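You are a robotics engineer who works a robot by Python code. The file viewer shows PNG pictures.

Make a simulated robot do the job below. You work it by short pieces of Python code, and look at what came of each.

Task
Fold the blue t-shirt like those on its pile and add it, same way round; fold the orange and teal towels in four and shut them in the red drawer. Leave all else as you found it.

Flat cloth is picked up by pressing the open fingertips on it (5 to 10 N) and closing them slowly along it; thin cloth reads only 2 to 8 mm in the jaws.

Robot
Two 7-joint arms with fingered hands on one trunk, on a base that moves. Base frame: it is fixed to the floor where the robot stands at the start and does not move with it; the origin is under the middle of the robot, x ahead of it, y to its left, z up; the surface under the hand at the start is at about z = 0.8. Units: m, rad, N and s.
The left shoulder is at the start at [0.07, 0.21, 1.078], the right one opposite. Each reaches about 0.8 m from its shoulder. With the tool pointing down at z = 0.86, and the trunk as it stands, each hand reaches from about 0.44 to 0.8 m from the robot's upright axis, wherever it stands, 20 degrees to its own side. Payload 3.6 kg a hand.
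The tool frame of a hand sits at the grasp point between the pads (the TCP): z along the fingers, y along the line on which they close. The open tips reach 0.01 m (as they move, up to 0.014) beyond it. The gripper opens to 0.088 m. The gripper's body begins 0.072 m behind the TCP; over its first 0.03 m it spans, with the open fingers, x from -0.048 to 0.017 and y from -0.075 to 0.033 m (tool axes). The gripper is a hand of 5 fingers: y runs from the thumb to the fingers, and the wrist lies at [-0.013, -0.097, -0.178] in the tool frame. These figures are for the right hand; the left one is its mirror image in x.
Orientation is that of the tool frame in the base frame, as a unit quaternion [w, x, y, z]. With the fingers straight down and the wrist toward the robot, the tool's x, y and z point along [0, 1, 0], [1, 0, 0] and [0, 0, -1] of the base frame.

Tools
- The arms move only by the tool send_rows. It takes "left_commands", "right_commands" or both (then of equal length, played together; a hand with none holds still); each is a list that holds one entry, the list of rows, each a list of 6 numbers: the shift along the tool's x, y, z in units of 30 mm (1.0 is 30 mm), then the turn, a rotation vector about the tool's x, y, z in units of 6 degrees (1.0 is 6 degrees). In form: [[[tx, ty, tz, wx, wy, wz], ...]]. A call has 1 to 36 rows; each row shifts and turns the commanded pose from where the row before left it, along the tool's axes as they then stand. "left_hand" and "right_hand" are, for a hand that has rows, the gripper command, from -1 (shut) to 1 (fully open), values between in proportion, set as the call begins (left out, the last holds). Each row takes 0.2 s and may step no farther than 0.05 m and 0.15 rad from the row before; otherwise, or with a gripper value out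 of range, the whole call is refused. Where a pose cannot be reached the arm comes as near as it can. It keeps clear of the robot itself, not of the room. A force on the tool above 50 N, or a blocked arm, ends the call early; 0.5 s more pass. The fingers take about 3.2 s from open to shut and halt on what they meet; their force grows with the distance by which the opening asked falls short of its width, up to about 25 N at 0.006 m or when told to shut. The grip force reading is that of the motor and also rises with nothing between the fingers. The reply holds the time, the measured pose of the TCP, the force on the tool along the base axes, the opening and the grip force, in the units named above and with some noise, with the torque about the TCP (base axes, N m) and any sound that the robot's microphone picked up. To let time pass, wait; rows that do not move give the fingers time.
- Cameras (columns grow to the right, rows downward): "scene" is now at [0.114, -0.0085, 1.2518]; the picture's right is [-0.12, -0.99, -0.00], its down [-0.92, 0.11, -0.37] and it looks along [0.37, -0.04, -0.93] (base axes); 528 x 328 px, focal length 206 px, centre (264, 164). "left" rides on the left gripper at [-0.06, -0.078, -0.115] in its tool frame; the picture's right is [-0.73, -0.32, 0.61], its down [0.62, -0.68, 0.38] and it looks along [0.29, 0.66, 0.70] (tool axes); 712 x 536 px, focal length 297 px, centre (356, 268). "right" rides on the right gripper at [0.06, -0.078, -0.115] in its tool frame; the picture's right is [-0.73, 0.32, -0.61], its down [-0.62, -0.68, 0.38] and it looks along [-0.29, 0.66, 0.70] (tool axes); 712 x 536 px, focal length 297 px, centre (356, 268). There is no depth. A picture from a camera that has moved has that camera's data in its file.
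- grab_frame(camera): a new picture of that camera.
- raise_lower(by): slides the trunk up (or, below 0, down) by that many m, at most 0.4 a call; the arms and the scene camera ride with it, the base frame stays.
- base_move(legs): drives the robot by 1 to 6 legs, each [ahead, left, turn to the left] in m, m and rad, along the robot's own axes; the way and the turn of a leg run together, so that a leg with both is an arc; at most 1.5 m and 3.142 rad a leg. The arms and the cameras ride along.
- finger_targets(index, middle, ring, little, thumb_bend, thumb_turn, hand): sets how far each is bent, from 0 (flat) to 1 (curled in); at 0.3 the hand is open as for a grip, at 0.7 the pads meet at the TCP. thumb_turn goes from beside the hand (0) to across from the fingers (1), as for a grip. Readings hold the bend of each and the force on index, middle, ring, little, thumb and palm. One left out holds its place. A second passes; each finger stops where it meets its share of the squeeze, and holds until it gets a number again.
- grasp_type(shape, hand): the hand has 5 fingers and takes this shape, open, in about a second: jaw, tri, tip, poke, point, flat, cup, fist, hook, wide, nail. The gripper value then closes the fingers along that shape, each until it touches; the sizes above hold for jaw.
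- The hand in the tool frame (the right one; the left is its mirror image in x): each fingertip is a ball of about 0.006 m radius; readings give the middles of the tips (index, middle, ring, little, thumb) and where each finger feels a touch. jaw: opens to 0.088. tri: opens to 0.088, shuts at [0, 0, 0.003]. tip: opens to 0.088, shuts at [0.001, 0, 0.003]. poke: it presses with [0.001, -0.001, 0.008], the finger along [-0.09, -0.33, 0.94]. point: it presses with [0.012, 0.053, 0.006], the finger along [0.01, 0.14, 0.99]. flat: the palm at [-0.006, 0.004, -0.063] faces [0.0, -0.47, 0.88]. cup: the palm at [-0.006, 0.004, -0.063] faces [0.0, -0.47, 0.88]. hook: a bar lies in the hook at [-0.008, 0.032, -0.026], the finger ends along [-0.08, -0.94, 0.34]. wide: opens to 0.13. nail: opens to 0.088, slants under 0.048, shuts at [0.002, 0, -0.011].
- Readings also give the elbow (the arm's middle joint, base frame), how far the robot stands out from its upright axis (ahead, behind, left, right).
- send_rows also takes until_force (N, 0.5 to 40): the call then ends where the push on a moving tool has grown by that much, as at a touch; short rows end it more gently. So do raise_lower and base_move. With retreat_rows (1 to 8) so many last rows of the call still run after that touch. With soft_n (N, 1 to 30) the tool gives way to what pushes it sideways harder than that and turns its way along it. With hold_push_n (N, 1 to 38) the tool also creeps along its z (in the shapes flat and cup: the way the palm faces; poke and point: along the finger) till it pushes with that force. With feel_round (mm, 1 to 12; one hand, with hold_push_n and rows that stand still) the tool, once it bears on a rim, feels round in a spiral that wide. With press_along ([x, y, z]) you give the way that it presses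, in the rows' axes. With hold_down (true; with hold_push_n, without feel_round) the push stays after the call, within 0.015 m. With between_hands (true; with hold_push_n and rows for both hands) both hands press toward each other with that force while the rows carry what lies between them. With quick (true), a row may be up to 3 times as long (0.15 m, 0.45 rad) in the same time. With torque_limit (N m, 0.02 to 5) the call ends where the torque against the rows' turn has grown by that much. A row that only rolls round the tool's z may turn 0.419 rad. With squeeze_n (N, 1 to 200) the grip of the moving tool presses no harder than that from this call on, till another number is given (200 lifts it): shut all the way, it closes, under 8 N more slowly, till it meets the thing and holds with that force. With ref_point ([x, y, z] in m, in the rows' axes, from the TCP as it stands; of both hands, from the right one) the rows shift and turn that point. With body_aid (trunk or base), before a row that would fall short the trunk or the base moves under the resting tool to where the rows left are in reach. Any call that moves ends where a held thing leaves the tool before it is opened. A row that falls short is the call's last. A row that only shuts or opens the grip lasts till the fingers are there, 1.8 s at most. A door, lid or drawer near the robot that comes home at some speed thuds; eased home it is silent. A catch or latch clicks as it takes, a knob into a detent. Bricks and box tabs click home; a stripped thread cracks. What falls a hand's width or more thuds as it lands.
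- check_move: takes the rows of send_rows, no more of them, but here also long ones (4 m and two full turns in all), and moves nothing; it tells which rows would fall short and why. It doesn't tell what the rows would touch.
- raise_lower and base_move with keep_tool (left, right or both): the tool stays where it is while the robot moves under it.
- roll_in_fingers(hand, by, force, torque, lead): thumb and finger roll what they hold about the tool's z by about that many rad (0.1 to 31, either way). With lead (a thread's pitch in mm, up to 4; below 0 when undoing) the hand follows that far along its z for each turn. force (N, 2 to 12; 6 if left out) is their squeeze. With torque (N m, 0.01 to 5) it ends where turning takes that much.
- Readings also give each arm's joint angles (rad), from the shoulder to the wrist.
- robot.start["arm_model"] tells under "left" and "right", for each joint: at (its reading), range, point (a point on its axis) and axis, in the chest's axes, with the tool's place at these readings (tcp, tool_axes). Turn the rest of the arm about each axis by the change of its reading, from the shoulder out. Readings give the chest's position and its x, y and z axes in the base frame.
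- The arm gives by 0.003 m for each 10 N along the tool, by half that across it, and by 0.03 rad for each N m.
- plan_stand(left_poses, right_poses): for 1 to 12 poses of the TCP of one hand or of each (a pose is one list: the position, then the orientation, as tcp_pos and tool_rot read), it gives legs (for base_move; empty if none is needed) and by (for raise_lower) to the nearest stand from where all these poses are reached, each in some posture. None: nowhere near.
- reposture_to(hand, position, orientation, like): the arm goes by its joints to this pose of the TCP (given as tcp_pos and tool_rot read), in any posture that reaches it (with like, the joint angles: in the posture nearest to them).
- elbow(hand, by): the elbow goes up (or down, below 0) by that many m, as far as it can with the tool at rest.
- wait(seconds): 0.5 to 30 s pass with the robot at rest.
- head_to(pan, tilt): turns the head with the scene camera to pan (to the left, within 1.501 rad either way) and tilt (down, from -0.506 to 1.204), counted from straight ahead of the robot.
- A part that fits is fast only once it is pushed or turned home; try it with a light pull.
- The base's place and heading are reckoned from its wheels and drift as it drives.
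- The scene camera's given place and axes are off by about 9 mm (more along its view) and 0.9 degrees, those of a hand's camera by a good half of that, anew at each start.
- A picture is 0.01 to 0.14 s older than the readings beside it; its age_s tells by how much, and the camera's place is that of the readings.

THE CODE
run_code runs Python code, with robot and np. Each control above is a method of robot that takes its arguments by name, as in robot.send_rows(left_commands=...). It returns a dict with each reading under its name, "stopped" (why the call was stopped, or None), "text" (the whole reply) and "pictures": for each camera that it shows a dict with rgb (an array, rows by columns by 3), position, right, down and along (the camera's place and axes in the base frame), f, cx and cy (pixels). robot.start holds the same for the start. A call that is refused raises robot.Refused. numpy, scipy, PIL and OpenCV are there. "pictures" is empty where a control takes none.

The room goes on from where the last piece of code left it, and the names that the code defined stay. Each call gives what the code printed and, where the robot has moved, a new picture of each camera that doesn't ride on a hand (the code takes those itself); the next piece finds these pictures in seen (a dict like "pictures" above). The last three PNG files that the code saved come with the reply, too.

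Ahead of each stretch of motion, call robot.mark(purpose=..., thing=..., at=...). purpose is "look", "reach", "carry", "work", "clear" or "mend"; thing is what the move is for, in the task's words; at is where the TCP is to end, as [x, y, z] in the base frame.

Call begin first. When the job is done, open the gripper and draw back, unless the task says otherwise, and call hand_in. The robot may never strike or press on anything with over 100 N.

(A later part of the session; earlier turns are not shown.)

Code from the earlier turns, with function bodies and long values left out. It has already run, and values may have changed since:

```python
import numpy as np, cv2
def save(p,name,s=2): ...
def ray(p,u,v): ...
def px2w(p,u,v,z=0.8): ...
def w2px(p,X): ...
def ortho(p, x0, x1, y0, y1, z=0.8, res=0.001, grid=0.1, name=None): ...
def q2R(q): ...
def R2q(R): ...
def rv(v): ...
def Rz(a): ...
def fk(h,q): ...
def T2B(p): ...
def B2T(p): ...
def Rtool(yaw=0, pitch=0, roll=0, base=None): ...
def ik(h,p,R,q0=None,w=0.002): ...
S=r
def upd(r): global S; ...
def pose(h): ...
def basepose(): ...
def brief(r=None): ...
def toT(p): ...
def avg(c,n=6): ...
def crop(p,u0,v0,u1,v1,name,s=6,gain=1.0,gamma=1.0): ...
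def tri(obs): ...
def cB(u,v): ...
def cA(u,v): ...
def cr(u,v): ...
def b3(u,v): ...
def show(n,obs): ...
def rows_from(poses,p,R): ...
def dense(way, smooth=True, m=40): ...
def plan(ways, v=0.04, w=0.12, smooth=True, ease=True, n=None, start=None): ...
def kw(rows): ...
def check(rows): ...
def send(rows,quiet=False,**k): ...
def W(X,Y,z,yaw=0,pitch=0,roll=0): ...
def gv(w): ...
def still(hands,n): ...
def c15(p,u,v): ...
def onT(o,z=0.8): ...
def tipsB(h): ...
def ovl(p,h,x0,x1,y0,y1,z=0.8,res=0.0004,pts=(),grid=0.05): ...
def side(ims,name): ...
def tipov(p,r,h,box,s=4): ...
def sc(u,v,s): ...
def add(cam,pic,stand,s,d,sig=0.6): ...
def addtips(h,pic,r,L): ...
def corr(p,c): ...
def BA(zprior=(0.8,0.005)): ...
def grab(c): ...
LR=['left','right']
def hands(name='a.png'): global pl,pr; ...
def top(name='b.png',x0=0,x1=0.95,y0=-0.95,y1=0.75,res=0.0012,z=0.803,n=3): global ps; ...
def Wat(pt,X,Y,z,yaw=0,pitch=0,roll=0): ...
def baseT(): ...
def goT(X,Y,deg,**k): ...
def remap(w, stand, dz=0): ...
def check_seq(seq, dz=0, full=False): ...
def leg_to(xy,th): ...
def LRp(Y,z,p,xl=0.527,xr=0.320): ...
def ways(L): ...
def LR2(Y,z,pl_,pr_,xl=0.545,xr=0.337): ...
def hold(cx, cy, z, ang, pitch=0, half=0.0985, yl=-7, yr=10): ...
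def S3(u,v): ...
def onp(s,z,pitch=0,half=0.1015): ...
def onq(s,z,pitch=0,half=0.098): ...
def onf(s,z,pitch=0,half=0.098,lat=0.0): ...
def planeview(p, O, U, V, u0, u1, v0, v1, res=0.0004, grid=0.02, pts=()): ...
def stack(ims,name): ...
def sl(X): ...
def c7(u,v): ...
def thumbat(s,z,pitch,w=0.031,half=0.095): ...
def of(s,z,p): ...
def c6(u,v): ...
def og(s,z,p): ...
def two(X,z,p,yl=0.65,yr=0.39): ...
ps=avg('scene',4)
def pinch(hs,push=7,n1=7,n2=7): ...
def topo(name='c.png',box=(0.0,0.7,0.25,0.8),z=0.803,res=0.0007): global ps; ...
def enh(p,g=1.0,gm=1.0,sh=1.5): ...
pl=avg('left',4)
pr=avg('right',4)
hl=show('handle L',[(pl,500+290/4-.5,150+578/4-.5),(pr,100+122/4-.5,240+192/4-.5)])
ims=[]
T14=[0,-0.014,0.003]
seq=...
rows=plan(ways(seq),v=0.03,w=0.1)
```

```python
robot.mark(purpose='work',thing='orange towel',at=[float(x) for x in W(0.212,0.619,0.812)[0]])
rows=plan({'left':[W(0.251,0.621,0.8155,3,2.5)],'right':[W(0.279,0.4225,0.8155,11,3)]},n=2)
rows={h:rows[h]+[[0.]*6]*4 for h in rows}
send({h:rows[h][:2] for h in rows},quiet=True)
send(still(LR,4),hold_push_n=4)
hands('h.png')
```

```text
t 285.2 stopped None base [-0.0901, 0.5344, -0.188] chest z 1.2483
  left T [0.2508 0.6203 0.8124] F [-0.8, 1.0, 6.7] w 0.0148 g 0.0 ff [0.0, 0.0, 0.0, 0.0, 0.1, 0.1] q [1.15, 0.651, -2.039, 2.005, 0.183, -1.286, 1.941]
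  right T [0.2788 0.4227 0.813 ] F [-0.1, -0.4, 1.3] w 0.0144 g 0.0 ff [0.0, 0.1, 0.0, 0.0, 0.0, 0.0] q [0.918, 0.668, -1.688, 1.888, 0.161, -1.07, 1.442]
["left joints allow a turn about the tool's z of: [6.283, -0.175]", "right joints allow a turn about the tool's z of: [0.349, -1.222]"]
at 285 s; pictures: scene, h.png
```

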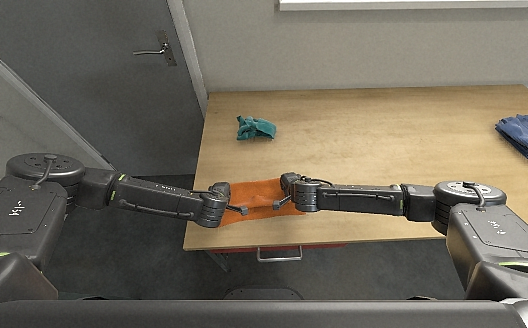

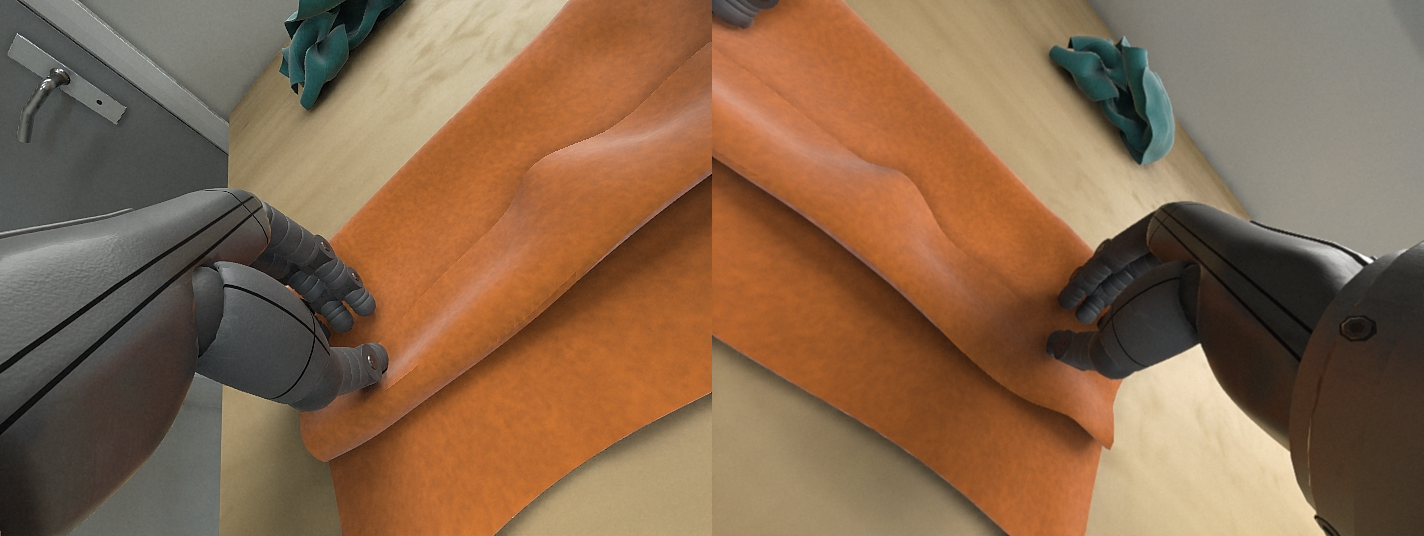

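```python
send(still(LR,2),hold_push_n=4,quiet=True)
def spread_rows(dw,n,dp):
    # shift toward thumb by dw/2, change pitch by dp (deg)
    return [[0,-dw/2/n/0.03,0,0,0,0] for i in range(n)]
def spread(hs,w1,pitch1,yaws,n,push=4):
    rows={}
    for h in hs:
        p,R=pose(h); w0=S[h+'_opening'] if h+'_opening' in S else None
        pT=B2T(p); a=np.radians(yaws[h]); d=(w1-w0)/2
        rows.update(plan({h:[W(pT[0]-d*np.cos(a),pT[1]-d*np.sin(a),pT[2],yaws[h],pitch1)]},n=n,ease=False))
    return send(rows,hold_push_n=push,**{h+'_hand':gv(w1) for h in hs})
print([k for k in S if 'left' in k]); brief()
```

```text
['left_tcp_pos', 'left_tool_rot', 'left_force', 'left_mean force', 'left_moment', 'left_gripper_width', 'left_grip_force', 'left_shape', 'left_bend', 'left_finger forces', 'left_fingertips', 'left_joint angles', 'left_elbow', "left joints allow a turn about the tool's z of", 'trunk travel left (down, up)']
t 286.2 stopped None base [-0.0901, 0.5344, -0.188] chest z 1.2481
  left T [0.2506 0.6211 0.8128] F [-0.2, 1.2, 5.0] w 0.0137 g 0.0 ff [0.1, 0.0, 0.1, 0.1, 0.1, 0.0] q [1.152, 0.654, -2.037, 2.009, 0.185, -1.288, 1.939]
  right T [0.2791 0.423  0.8131] F [-0.6, -0.5, 4.0] w 0.0121 g 0.0 ff [0.0, 0.1, 0.1, 0.1, 0.0, 0.0] q [0.92, 0.667, -1.686, 1.888, 0.164, -1.07, 1.44]
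at 286 s; pictures: scene
```

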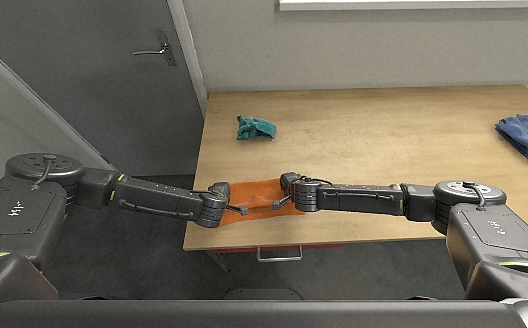

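```python
def spread(hs,w1,pitch1,yaws,n,push=4):
    rows={}
    for h in hs:
        p,R=pose(h); w0=S[h+'_gripper_width']
        pT=B2T(p); a=np.radians(yaws[h]); d=(w1-w0)/2
        rows.update(plan({h:[W(pT[0]-d*np.cos(a),pT[1]-d*np.sin(a),pT[2],yaws[h],pitch1)]},n=n,ease=False))
    return send(rows,hold_push_n=push,**{h+'_hand':gv(w1) for h in hs})
spread(LR,0.05,1.5,{'left':3,'right':11},6)
hands('h.png')
print(S['left_fingertips'],S['right_fingertips'])
```

```text
t 288.0 stopped None base [-0.0901, 0.5343, -0.188] chest z 1.2483
  left T [0.2335 0.6197 0.8128] F [2.2, -0.9, 4.9] w 0.048 g 0.0 ff [0.0, 0.0, 0.0, 0.0, 0.0, 0.0] q [1.127, 0.663, -2.04, 2.053, 0.159, -1.328, 1.957]
  right T [0.2602 0.4199 0.8122] F [0.5, 0.3, 3.2] w 0.0425 g 0.1 ff [0.1, 0.0, 0.1, 0.0, 0.0, 0.0] q [0.904, 0.689, -1.689, 1.941, 0.171, -1.105, 1.438]
["left joints allow a turn about the tool's z of: [1.571, -0.873]", "right joints allow a turn about the tool's z of: [0.349, -1.047]"]
[[-0.0051, 0.0306, 0.002], [0.0095, 0.0319, 0.0023], [0.0239, 0.0315, -0.0015], [0.0347, 0.0321, -0.0103], [-0.0016, -0.0306, 0.0028]] [[0.0053, 0.0299, 0.003], [-0.009, 0.0307, 0.0026], [-0.023, 0.0302, 0.0001], [-0.0352, 0.033, -0.0097], [0.0006, -0.0281, 0.003]]
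at 288 s; pictures: scene, h.png
```

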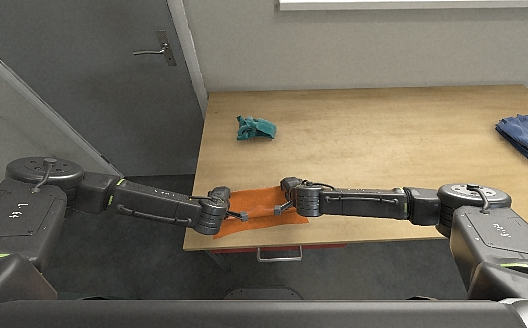

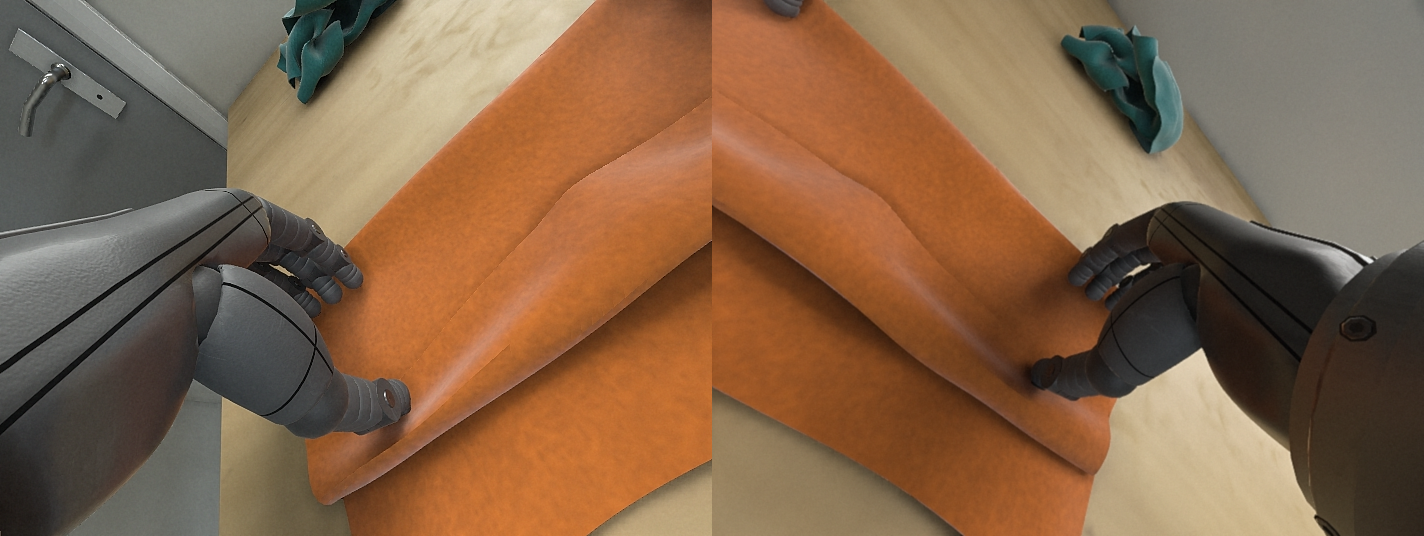

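```python
side([ovl(enh(pl),'left',0.12,0.36,0.48,0.72,z=0.805,res=0.0004),ovl(enh(pr),'right',0.14,0.38,0.32,0.56,z=0.805,res=0.0004)],'o.png')
topo('t.png',(0.08,0.42,0.3,0.75),0.803,0.0006)
```

```text
at 288 s; pictures: o.png, t.png
```

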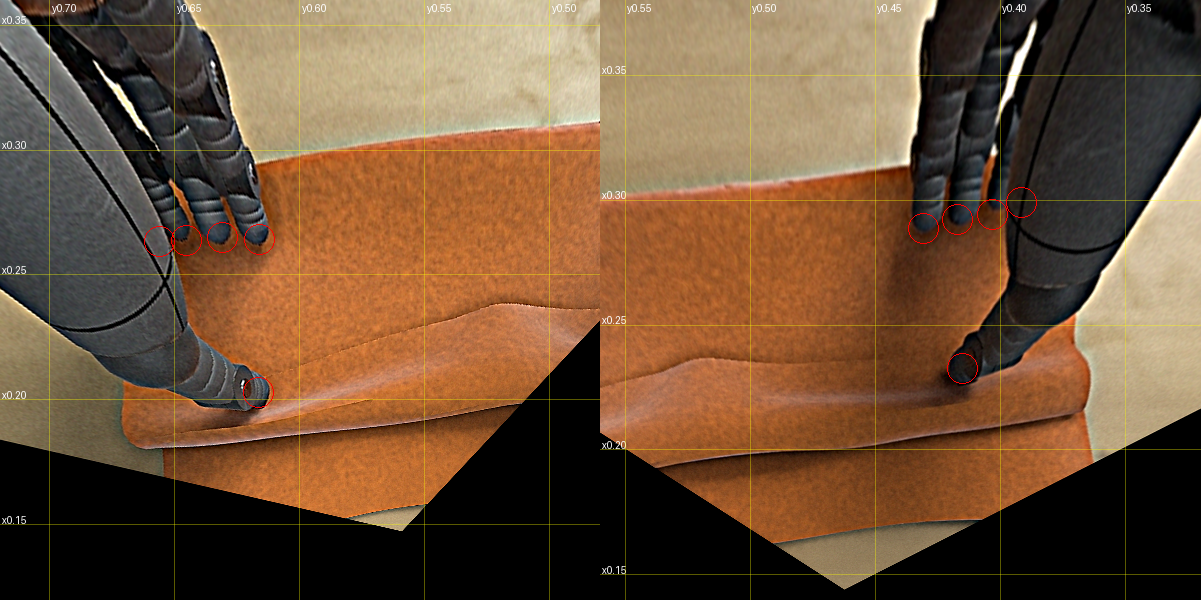

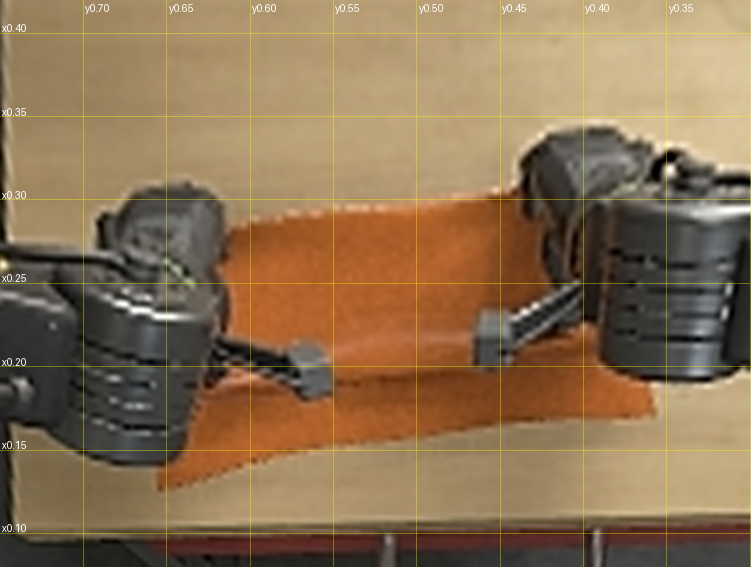

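```python
def tipavg(n=10):
    A={h:[] for h in LR}; P={h:[] for h in LR}
    for i in range(n):
        r=robot.grab_frame(camera='left')
        for h in LR:
            A[h].append(r[h+'_fingertips']); 
            q=r[h+'_tool_rot']; from scipy.spatial.transform import Rotation as Ro
            R=Ro.from_quat([q[1],q[2],q[3],q[0]]).as_matrix()
            P[h].append([B2T(np.array(r[h+'_tcp_pos'])+R@np.array(t)) for t in r[h+'_fingertips']])
    for h in LR:
        print(h,np.round(np.mean(A[h],0),4).tolist(),np.round(np.std(A[h],0).mean(),4)); print('   T',np.round(np.mean(P[h],0),4).tolist())
try: tipavg()
except Exception as e: print(e, list(robot.grab_frame(camera='left').keys()))
```

```text
'left_fingertips' ['stopped', 'text', 'taken', 'pictures']
at 288 s; pictures: none, as the robot has not moved
```

```python
import re,json
def tipavg(n=8):
    out={h:[] for h in LR}
    for i in range(n):
        r=robot.check_move(**kw(still(LR,1)))
        for l in r['text'].split('\n'):
            for h in LR:
                if l.startswith(h+' fingertips'): out[h].append([B2T(t) for t in json.loads(l.split(': ')[1])])
    for h in LR: print(h,np.round(np.mean(out[h],0),4).tolist(),np.round(np.std(out[h],0).mean(),4))
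tipavg()
crop(pl,280,220,430,430,'a.png',s=4,gain=1.3); crop(pr,300,220,450,430,'b.png',s=4,gain=1.3)
```

```text
left [[0.2648, 0.6162, 0.808], [0.2633, 0.6312, 0.808], [0.2631, 0.6443, 0.811], [0.2641, 0.6567, 0.821], [0.1968, 0.617, 0.807]] 0.0
right [[0.29, 0.4298, 0.808], [0.2923, 0.416, 0.808], [0.2954, 0.4034, 0.811], [0.2995, 0.3909, 0.821], [0.2249, 0.4128, 0.807]] 0.0
at 288 s; pictures: scene, a.png, b.png
```

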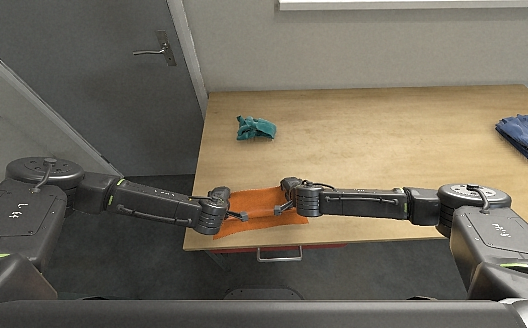

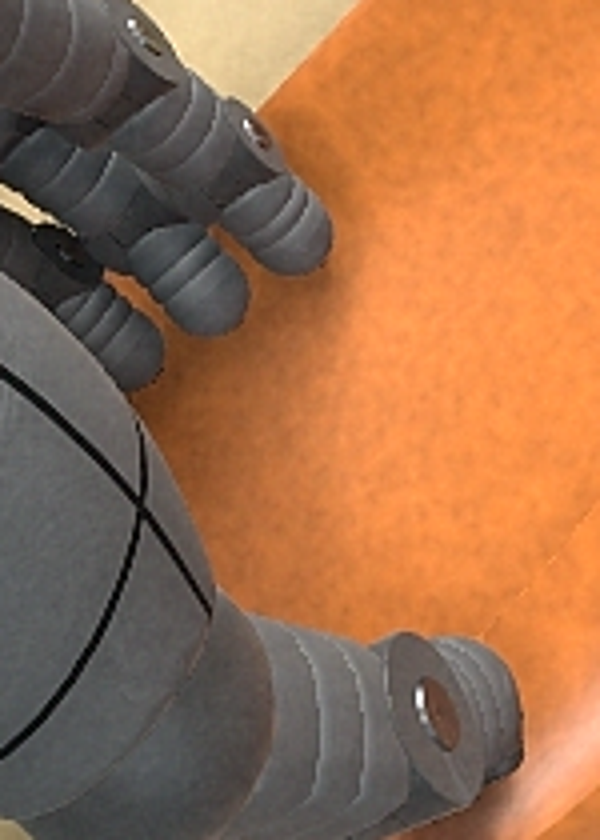

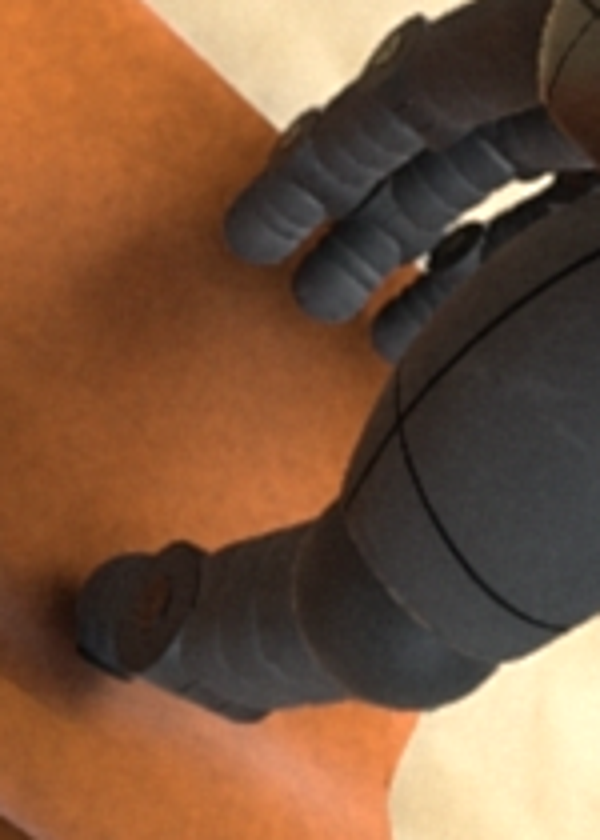

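```python
YW={'left':3,'right':11}
def FM():
    for h in LR: print(h,'F',np.round(B2T(S.get(h+'_mean force',S[h+'_force'])),2),'M',np.round(B2T(S[h+'_moment']),3))
FM()
robot.mark(purpose='mend',thing='orange towel',at=[float(x) for x in W(0.212,0.619,0.812)[0]])
rows=plan({h:[W(*B2T(pose(h)[0]),YW[h],-1.5)] for h in LR},n=2,ease=False)
rows={h:rows[h]+[[0.]*6]*3 for h in rows}
send(rows,hold_push_n=5); FM(); tipavg(1)
```

```text
left F [ 2.32 -0.52  4.9 ] M [-0.054  0.204 -0.01 ]
right F [0.44 0.38 3.2 ] M [ 0.082 -0.007  0.01 ]
t 290.1 stopped None base [-0.0901, 0.5344, -0.188] chest z 1.2482
  left T [0.233  0.6194 0.8119] F [-0.1, 0.8, 5.5] w 0.0503 g 0.1 ff [0.0, 0.1, 0.0, 0.0, 0.0, 0.1] q [1.14, 0.663, -2.025, 2.04, 0.23, -1.3, 1.923]
  right T [0.2603 0.42   0.8117] F [-1.2, 0.5, 5.2] w 0.0507 g 0.0 ff [0.1, 0.0, 0.1, 0.0, 0.2, 0.1] q [0.92, 0.681, -1.688, 1.927, 0.237, -1.105, 1.407]
["left joints allow a turn about the tool's z of: [6.283, -0.175]", "right joints allow a turn about the tool's z of: [0.349, -1.047]"]
left F [ 0.11 -0.35  4.33] M [-0.001 -0.294 -0.02 ]
right F [-0.79  0.66  5.67] M [ 0.084 -0.077  0.06 ]
left [[0.2638, 0.6161, 0.806], [0.2635, 0.6302, 0.806], [0.2631, 0.6443, 0.809], [0.2643, 0.6557, 0.819], [0.2025, 0.619, 0.808]] 0.0
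right [[0.289, 0.4297, 0.805], [0.2921, 0.417, 0.806], [0.2954, 0.4034, 0.809], [0.2995, 0.3909, 0.819], [0.23, 0.4127, 0.808]] 0.0
at 290 s; pictures: scene
```

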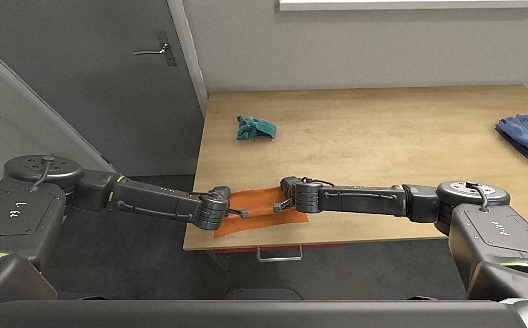

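```python
spread(LR,0.088,0,YW,7,push=5); FM(); tipavg(1)
hands('h.png')
side([ovl(enh(pl),'left',0.1,0.34,0.48,0.72,z=0.805,res=0.0004),ovl(enh(pr),'right',0.12,0.36,0.32,0.56,z=0.805,res=0.0004)],'o.png')
topo('t.png',(0.08,0.42,0.3,0.75),0.803,0.0006)
```

```text
t 292.3 stopped None base [-0.0901, 0.5344, -0.188] chest z 1.2482
  left T [0.2157 0.6182 0.8103] F [2.4, -1.2, 6.2] w 0.0827 g 0.1 ff [0.1, 0.1, 0.1, 0.0, 0.0, 0.1] q [1.103, 0.667, -2.037, 2.086, 0.162, -1.358, 1.955]
  right T [0.2429 0.4159 0.8104] F [1.1, -0.6, 4.8] w 0.0866 g 0.0 ff [0.1, 0.0, 0.0, 0.0, 0.0, 0.0] q [0.883, 0.71, -1.693, 1.984, 0.168, -1.134, 1.436]
["left joints allow a turn about the tool's z of: [6.283, 0.0]", "right joints allow a turn about the tool's z of: [0.349, -1.047]"]
left F [ 2.57 -0.79  6.2 ] M [ 0.097 -0.278 -0.05 ]
right F [ 1.18 -0.41  4.8 ] M [ 0.127 -0.273  0.07 ]
left [[0.262, 0.6147, 0.804], [0.2645, 0.6304, 0.804], [0.2641, 0.6445, 0.807], [0.26, 0.657, 0.823], [0.1645, 0.6157, 0.807]] 0.0
right [[0.289, 0.4297, 0.806], [0.2941, 0.4173, 0.805], [0.2956, 0.4024, 0.808], [0.2958, 0.3892, 0.824], [0.1915, 0.4062, 0.807]] 0.0
at 292 s; pictures: scene, h.png, o.png, t.png
```

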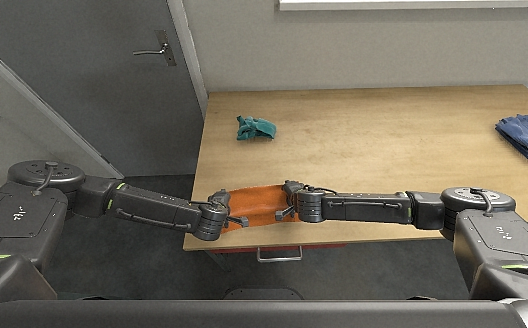

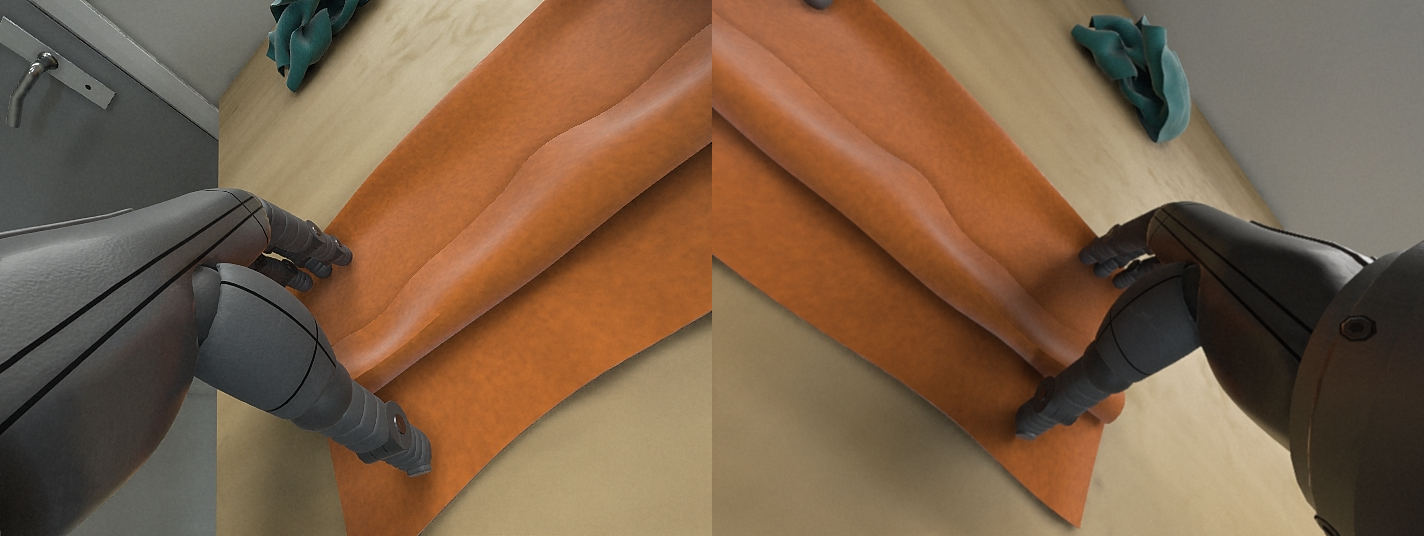

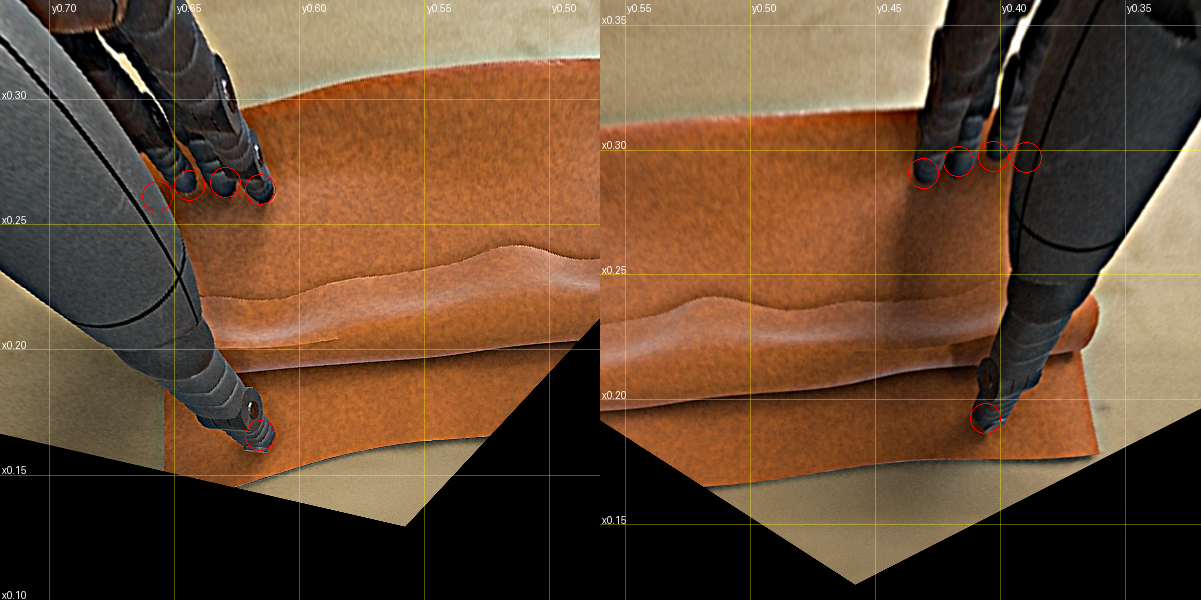

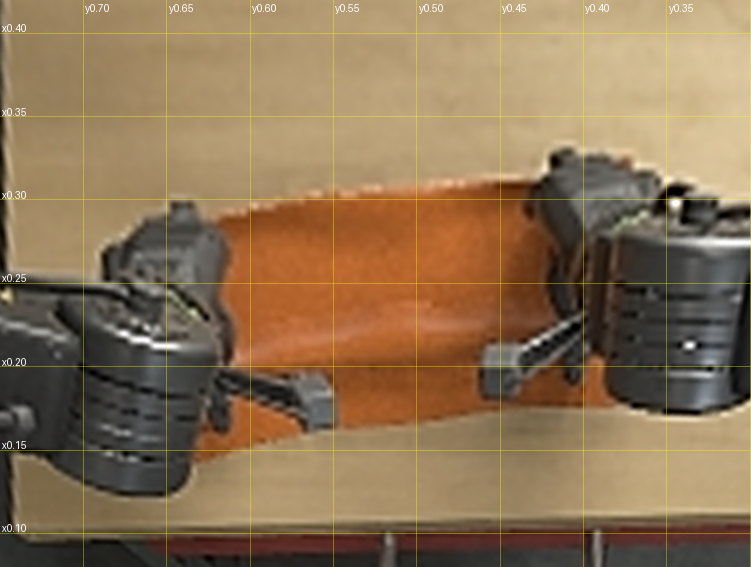

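```python
print(S['trunk travel left (down, up)'], [l for l in S['text'].split('\n') if 'stands out' in l])
robot.mark(purpose='mend',thing='orange towel',at=[float(x) for x in W(0.09,0.62,0.811)[0]])
r=upd(robot.base_move(legs=[[-0.125,0,0]])); brief(r); print(baseT())
hands('h.png')
topo('t.png',(-0.05,0.35,0.3,0.75),0.803,0.0006)
```

```text
[-0.784, 0.156] ['stands out: [0.49, 0.27, 0.45, 0.45]']
t 294.7 stopped None base [-0.217, 0.5597, -0.192] chest z 1.2481
  left T [0.0857 0.6205 0.8106] F [-1.8, 1.0, 6.2] w 0.0881 g 0.0 ff [0.0, 0.1, 0.0, 0.0, 0.0, 0.0] q [1.101, 0.665, -2.037, 2.086, 0.162, -1.36, 1.957]
  right T [0.1129 0.4182 0.8105] F [-1.9, 0.2, 5.9] w 0.0866 g 0.1 ff [0.0, 0.1, 0.0, 0.0, 0.0, 0.0] q [0.883, 0.71, -1.693, 1.983, 0.169, -1.133, 1.436]
[-0.307  0.516 -1.49 ]
at 296 s; pictures: scene, h.png, t.png
```

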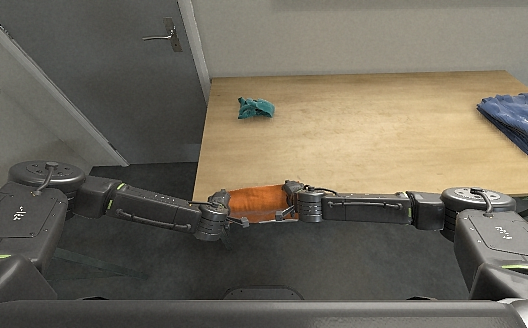

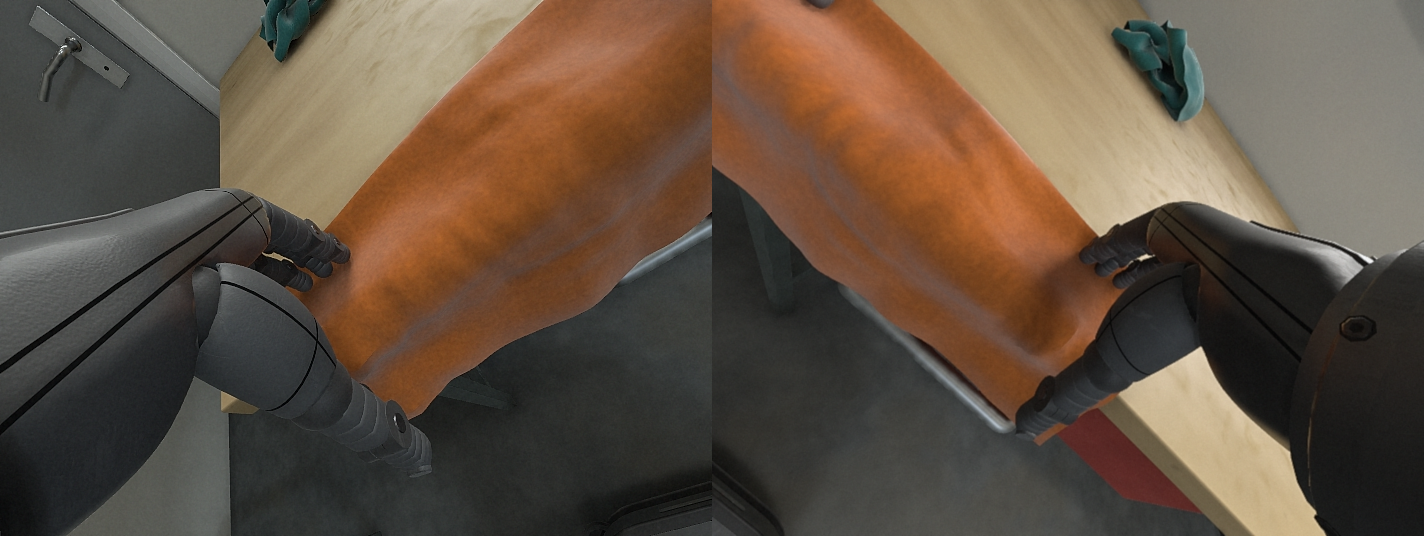

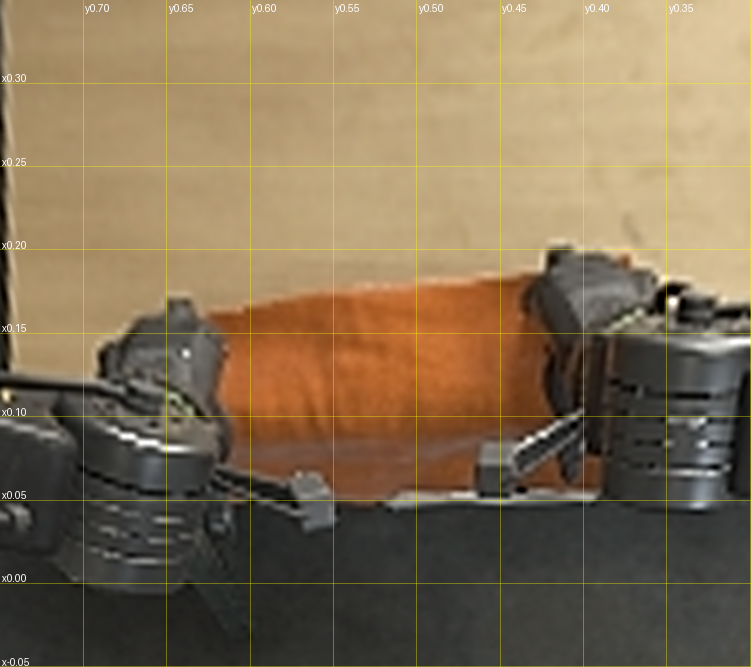

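```python
pl=avg('left',4); pr=avg('right',4)
crop(enh(pr),180,220,440,480,'a.png',s=4,gain=1.2,gamma=0.8); crop(enh(pl),250,230,510,490,'b.png',s=4,gain=1.2,gamma=0.8)
crop(enh(ps),195,165,325,245,'c.png',s=8,gain=1.2,gamma=0.8)
```

```text
at 296 s; pictures: a.png, b.png, c.png
```

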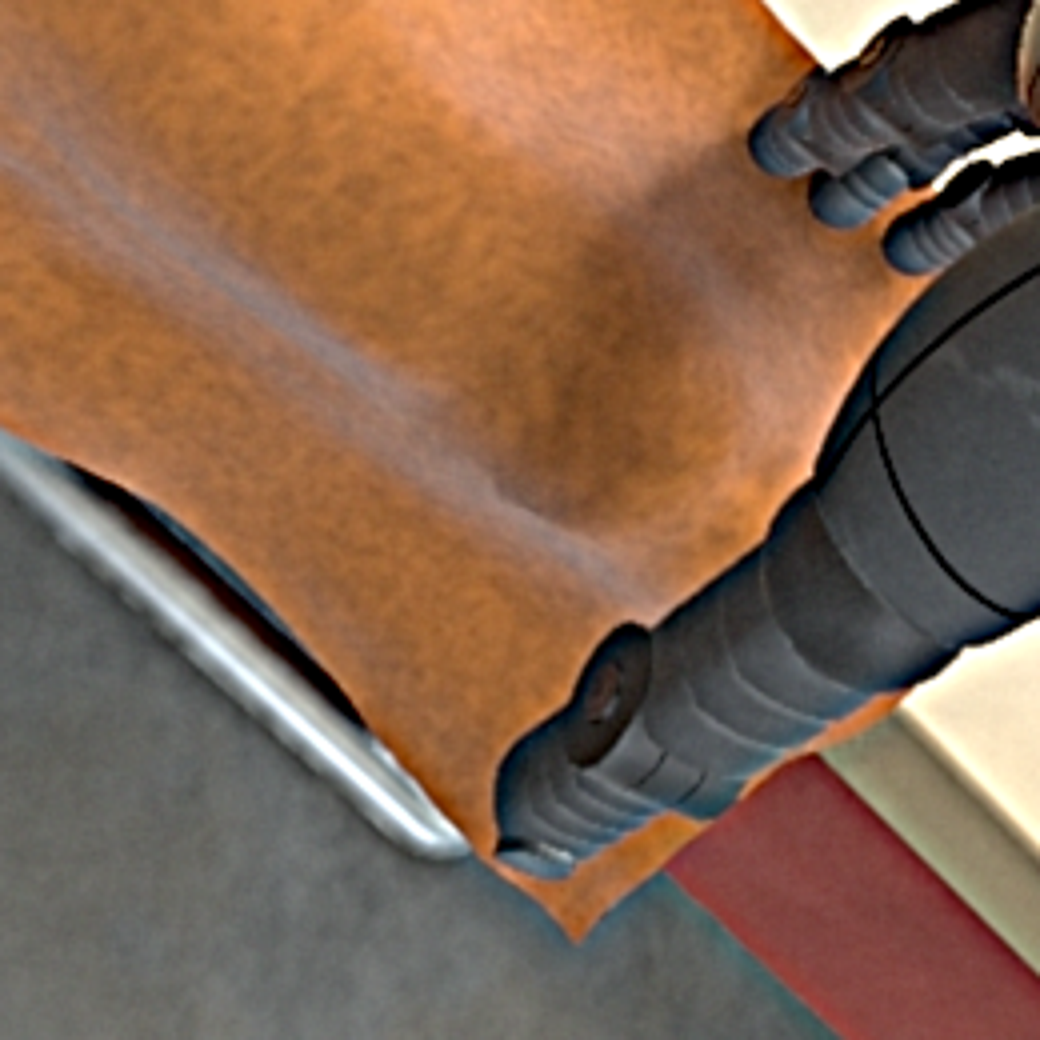

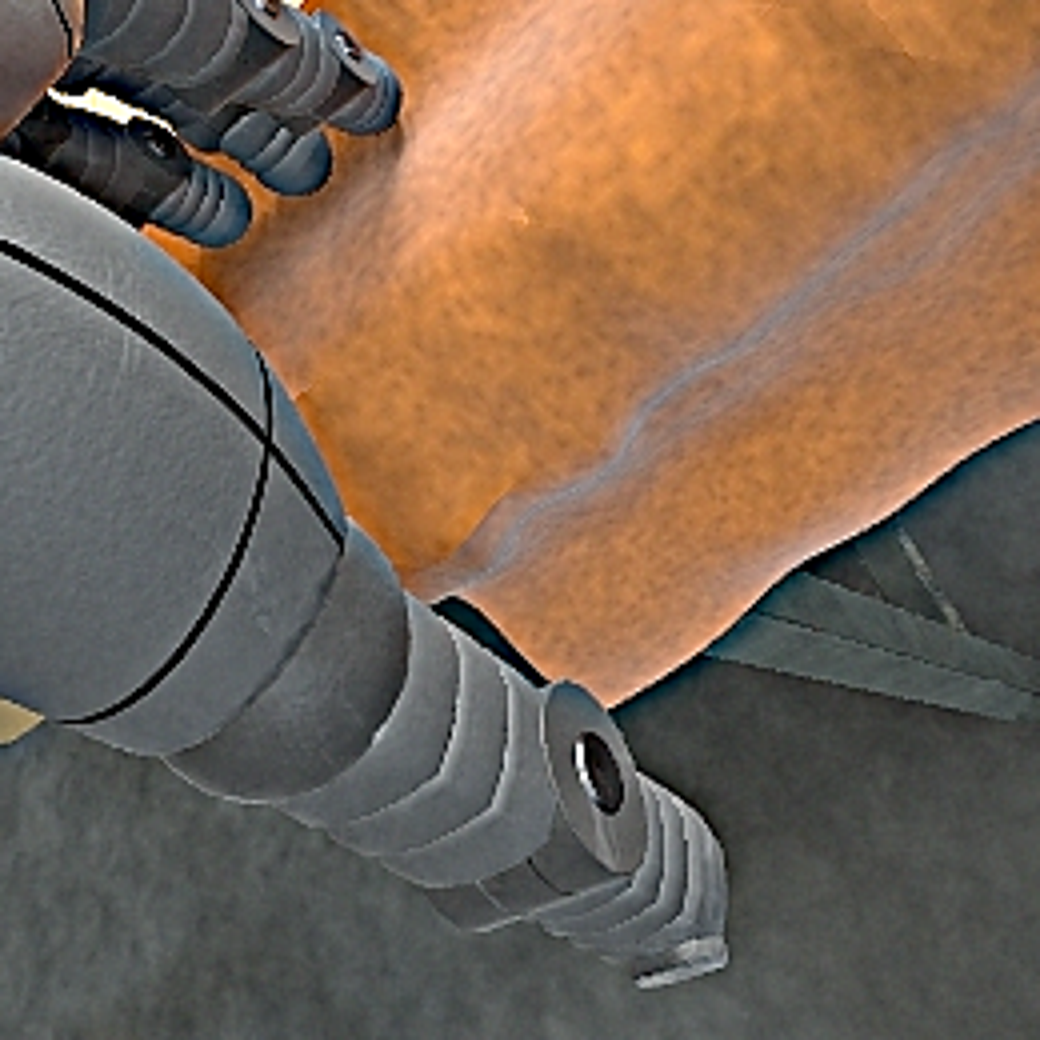

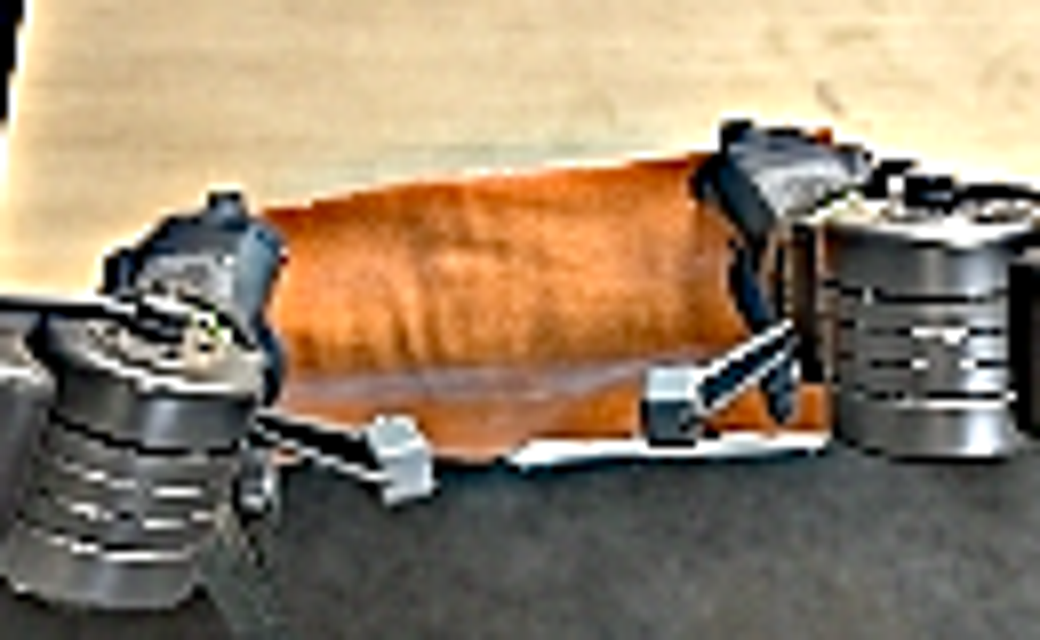

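```python
F88={'left':[0.002,0.0495,0.003],'right':[-0.002,0.0495,0.003]}
cur={h:B2T(pose(h)[0]+pose(h)[1]@np.array(F88[h])) for h in LR}; print(cur)
d=np.linalg.norm((cur['left']-cur['right'])[:2])
tgt={'left':(0.259,0.625),'right':(0.266,0.625-np.sqrt(d*d-0.007**2))}
w={'left':[Wat(F88['left'],*tgt['left'],cur['left'][2]-0.001,-2.5,-6)],'right':[Wat(F88['right'],*tgt['right'],cur['right'][2]-0.001,5.5,-6)]}
rows=plan(w,v=0.012,w=0.05); print(len(rows['left'])); r=check(rows)
```

```text
{'left': array([0.1350984 , 0.62497459, 0.80780892]), 'right': array([0.16194778, 0.42551295, 0.80750819])}
12
every row is in reach
left fingertips at the last pose, as now bent (base frame): [[0.359, 0.567, 0.807], [0.361, 0.58, 0.806], [0.366, 0.594, 0.809], [0.367, 0.607, 0.825], [0.262, 0.592, 0.819]]
right fingertips at the last pose, as now bent (base frame): [[0.334, 0.381, 0.807], [0.334, 0.367, 0.806], [0.333, 0.352, 0.809], [0.331, 0.34, 0.825], [0.235, 0.383, 0.818]]
at 296 s; pictures: scene
```

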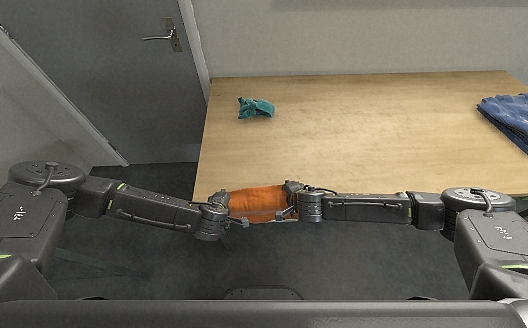

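```python
w={'left':[Wat(F88['left'],*tgt['left'],cur['left'][2],-2.5,-6)],'right':[Wat(F88['right'],*tgt['right'],cur['right'][2],5.5,-6)]}
rows=plan(w,v=0.012,w=0.05)
robot.mark(purpose='mend',thing='orange towel',at=[float(x) for x in w['left'][0][0]])
send(rows,hold_push_n=5)
hands('h.png')
topo('t.png',(0.05,0.42,0.3,0.75),0.803,0.0006)
```

```text
t 298.8 stopped None base [-0.2171, 0.5597, -0.192] chest z 1.2481
  left T [0.2106 0.6246 0.8152] F [-2.6, -0.3, 8.2] w 0.0874 g 0.0 ff [0.0, 0.1, 0.1, 0.0, 0.0, 0.0] q [1.23, 0.6, -1.929, 1.672, 0.541, -0.963, 1.555]
  right T [0.2177 0.4221 0.8151] F [-3.6, -0.6, 10.9] w 0.0862 g 0.0 ff [0.0, 0.1, 0.0, 0.1, 0.0, 0.1] q [0.998, 0.534, -1.585, 1.58, 0.515, -1.028, 1.227]
["left joints allow a turn about the tool's z of: [0.698, -1.745]", "right joints allow a turn about the tool's z of: [1.745, -0.698]"]
at 299 s; pictures: scene, h.png, t.png
```

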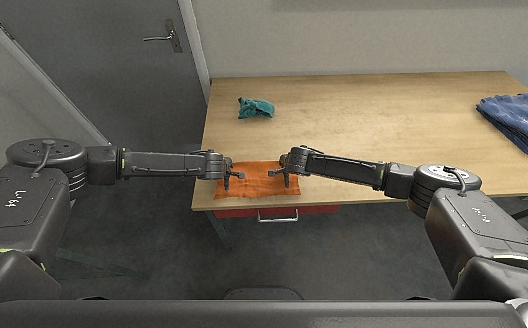

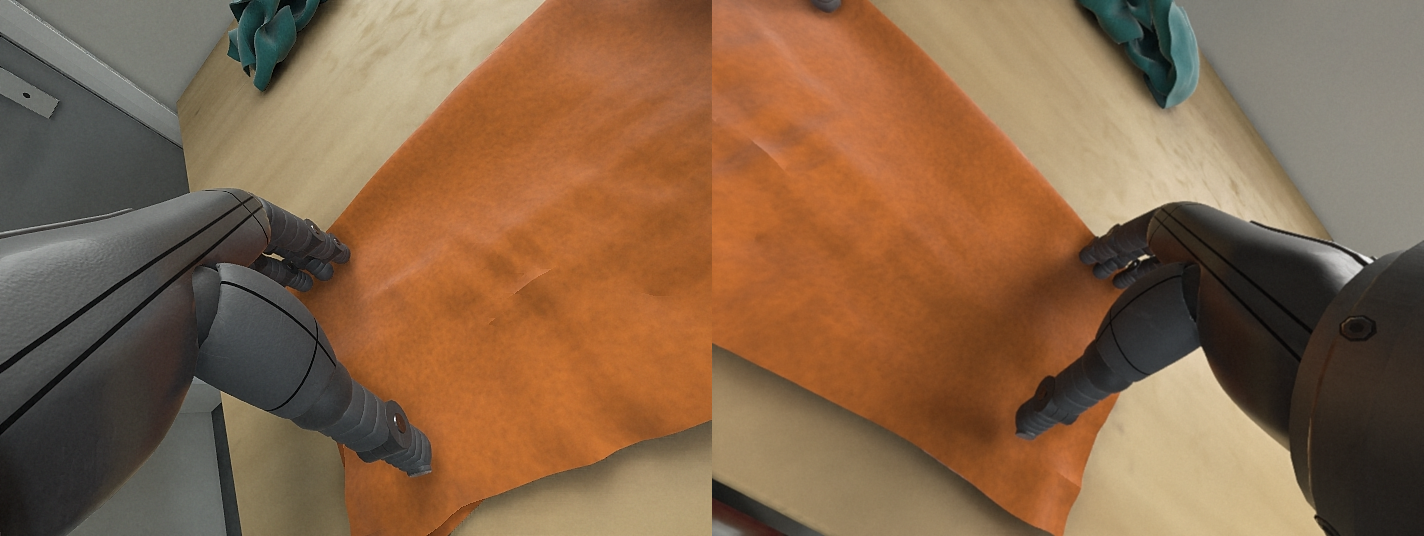

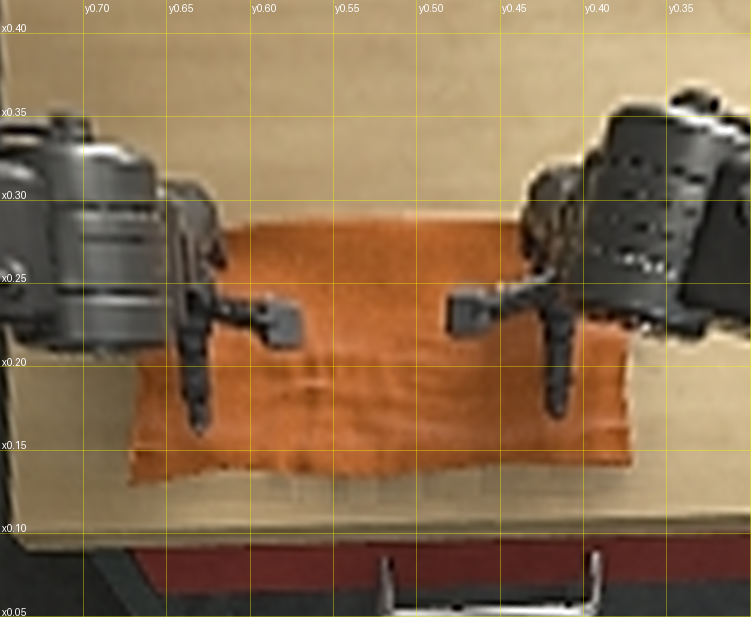

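```python
st=(-0.12,0.46,0)
w={'left':[W(0.215,0.625,0.86,-2.5,-3),W(0.24,0.66,0.95,-10,5)],'right':[W(0.222,0.422,0.86,5.5,-3),W(0.24,0.40,0.95,15,5)]}
rows=plan(w,v=0.04); r=check(rows)
```

```text
every row is in reach
left fingertips at the last pose, as now bent (base frame): [[0.394, 0.59, 0.947], [0.398, 0.603, 0.946], [0.404, 0.616, 0.949], [0.405, 0.629, 0.964], [0.301, 0.628, 0.941]]
right fingertips at the last pose, as now bent (base frame): [[0.354, 0.364, 0.946], [0.355, 0.35, 0.945], [0.357, 0.335, 0.948], [0.355, 0.323, 0.964], [0.256, 0.349, 0.94]]
at 299 s; pictures: scene
```

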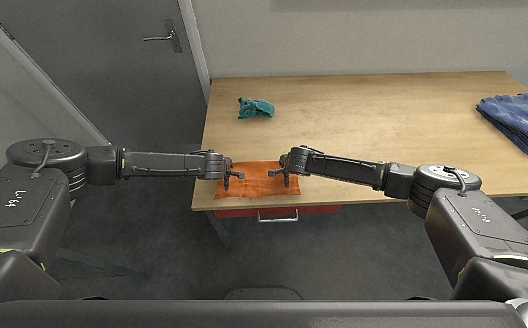

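```python
w={'left':[W(0.212,0.625,0.855,-2.5,-3),W(0.27,0.66,0.93,-10,5)],'right':[W(0.219,0.422,0.855,5.5,-3),W(0.27,0.40,0.93,15,5)]}
rows=plan(w,v=0.04)
robot.mark(purpose='clear',thing='orange towel',at=[float(x) for x in w['left'][-1][0]])
send(rows,quiet=True,left_hand=gv(0.05),right_hand=gv(0.05))
robot.mark(purpose='reach',thing='teal towel',at=[float(x) for x in W(0.47,0.65,0.93)[0]])
r=goT(-0.11,0.505,-1.5); brief(r)
hands('h.png')
topo('t.png',(0.05,0.8,0.3,0.75),0.803,0.0008)
```

```text
t 303.5 stopped None base [-0.0228, 0.519, -0.196] chest z 1.2472
  left T [0.4707 0.6518 0.924 ] F [0.4, 0.7, 0.5] w 0.0491 g 0.0 ff [0.0, 0.0, 0.0, 0.0, 0.0, 0.0] q [1.452, 0.778, -1.897, 1.78, 0.641, -0.852, 1.314]
  right T [0.4701 0.3913 0.9234] F [-1.2, -0.2, 1.0] w 0.0495 g 0.1 ff [0.0, 0.1, 0.0, 0.0, 0.0, 0.0] q [1.185, 0.679, -1.534, 1.712, 0.641, -0.941, 1.014]
at 304 s; pictures: scene, h.png, t.png
```

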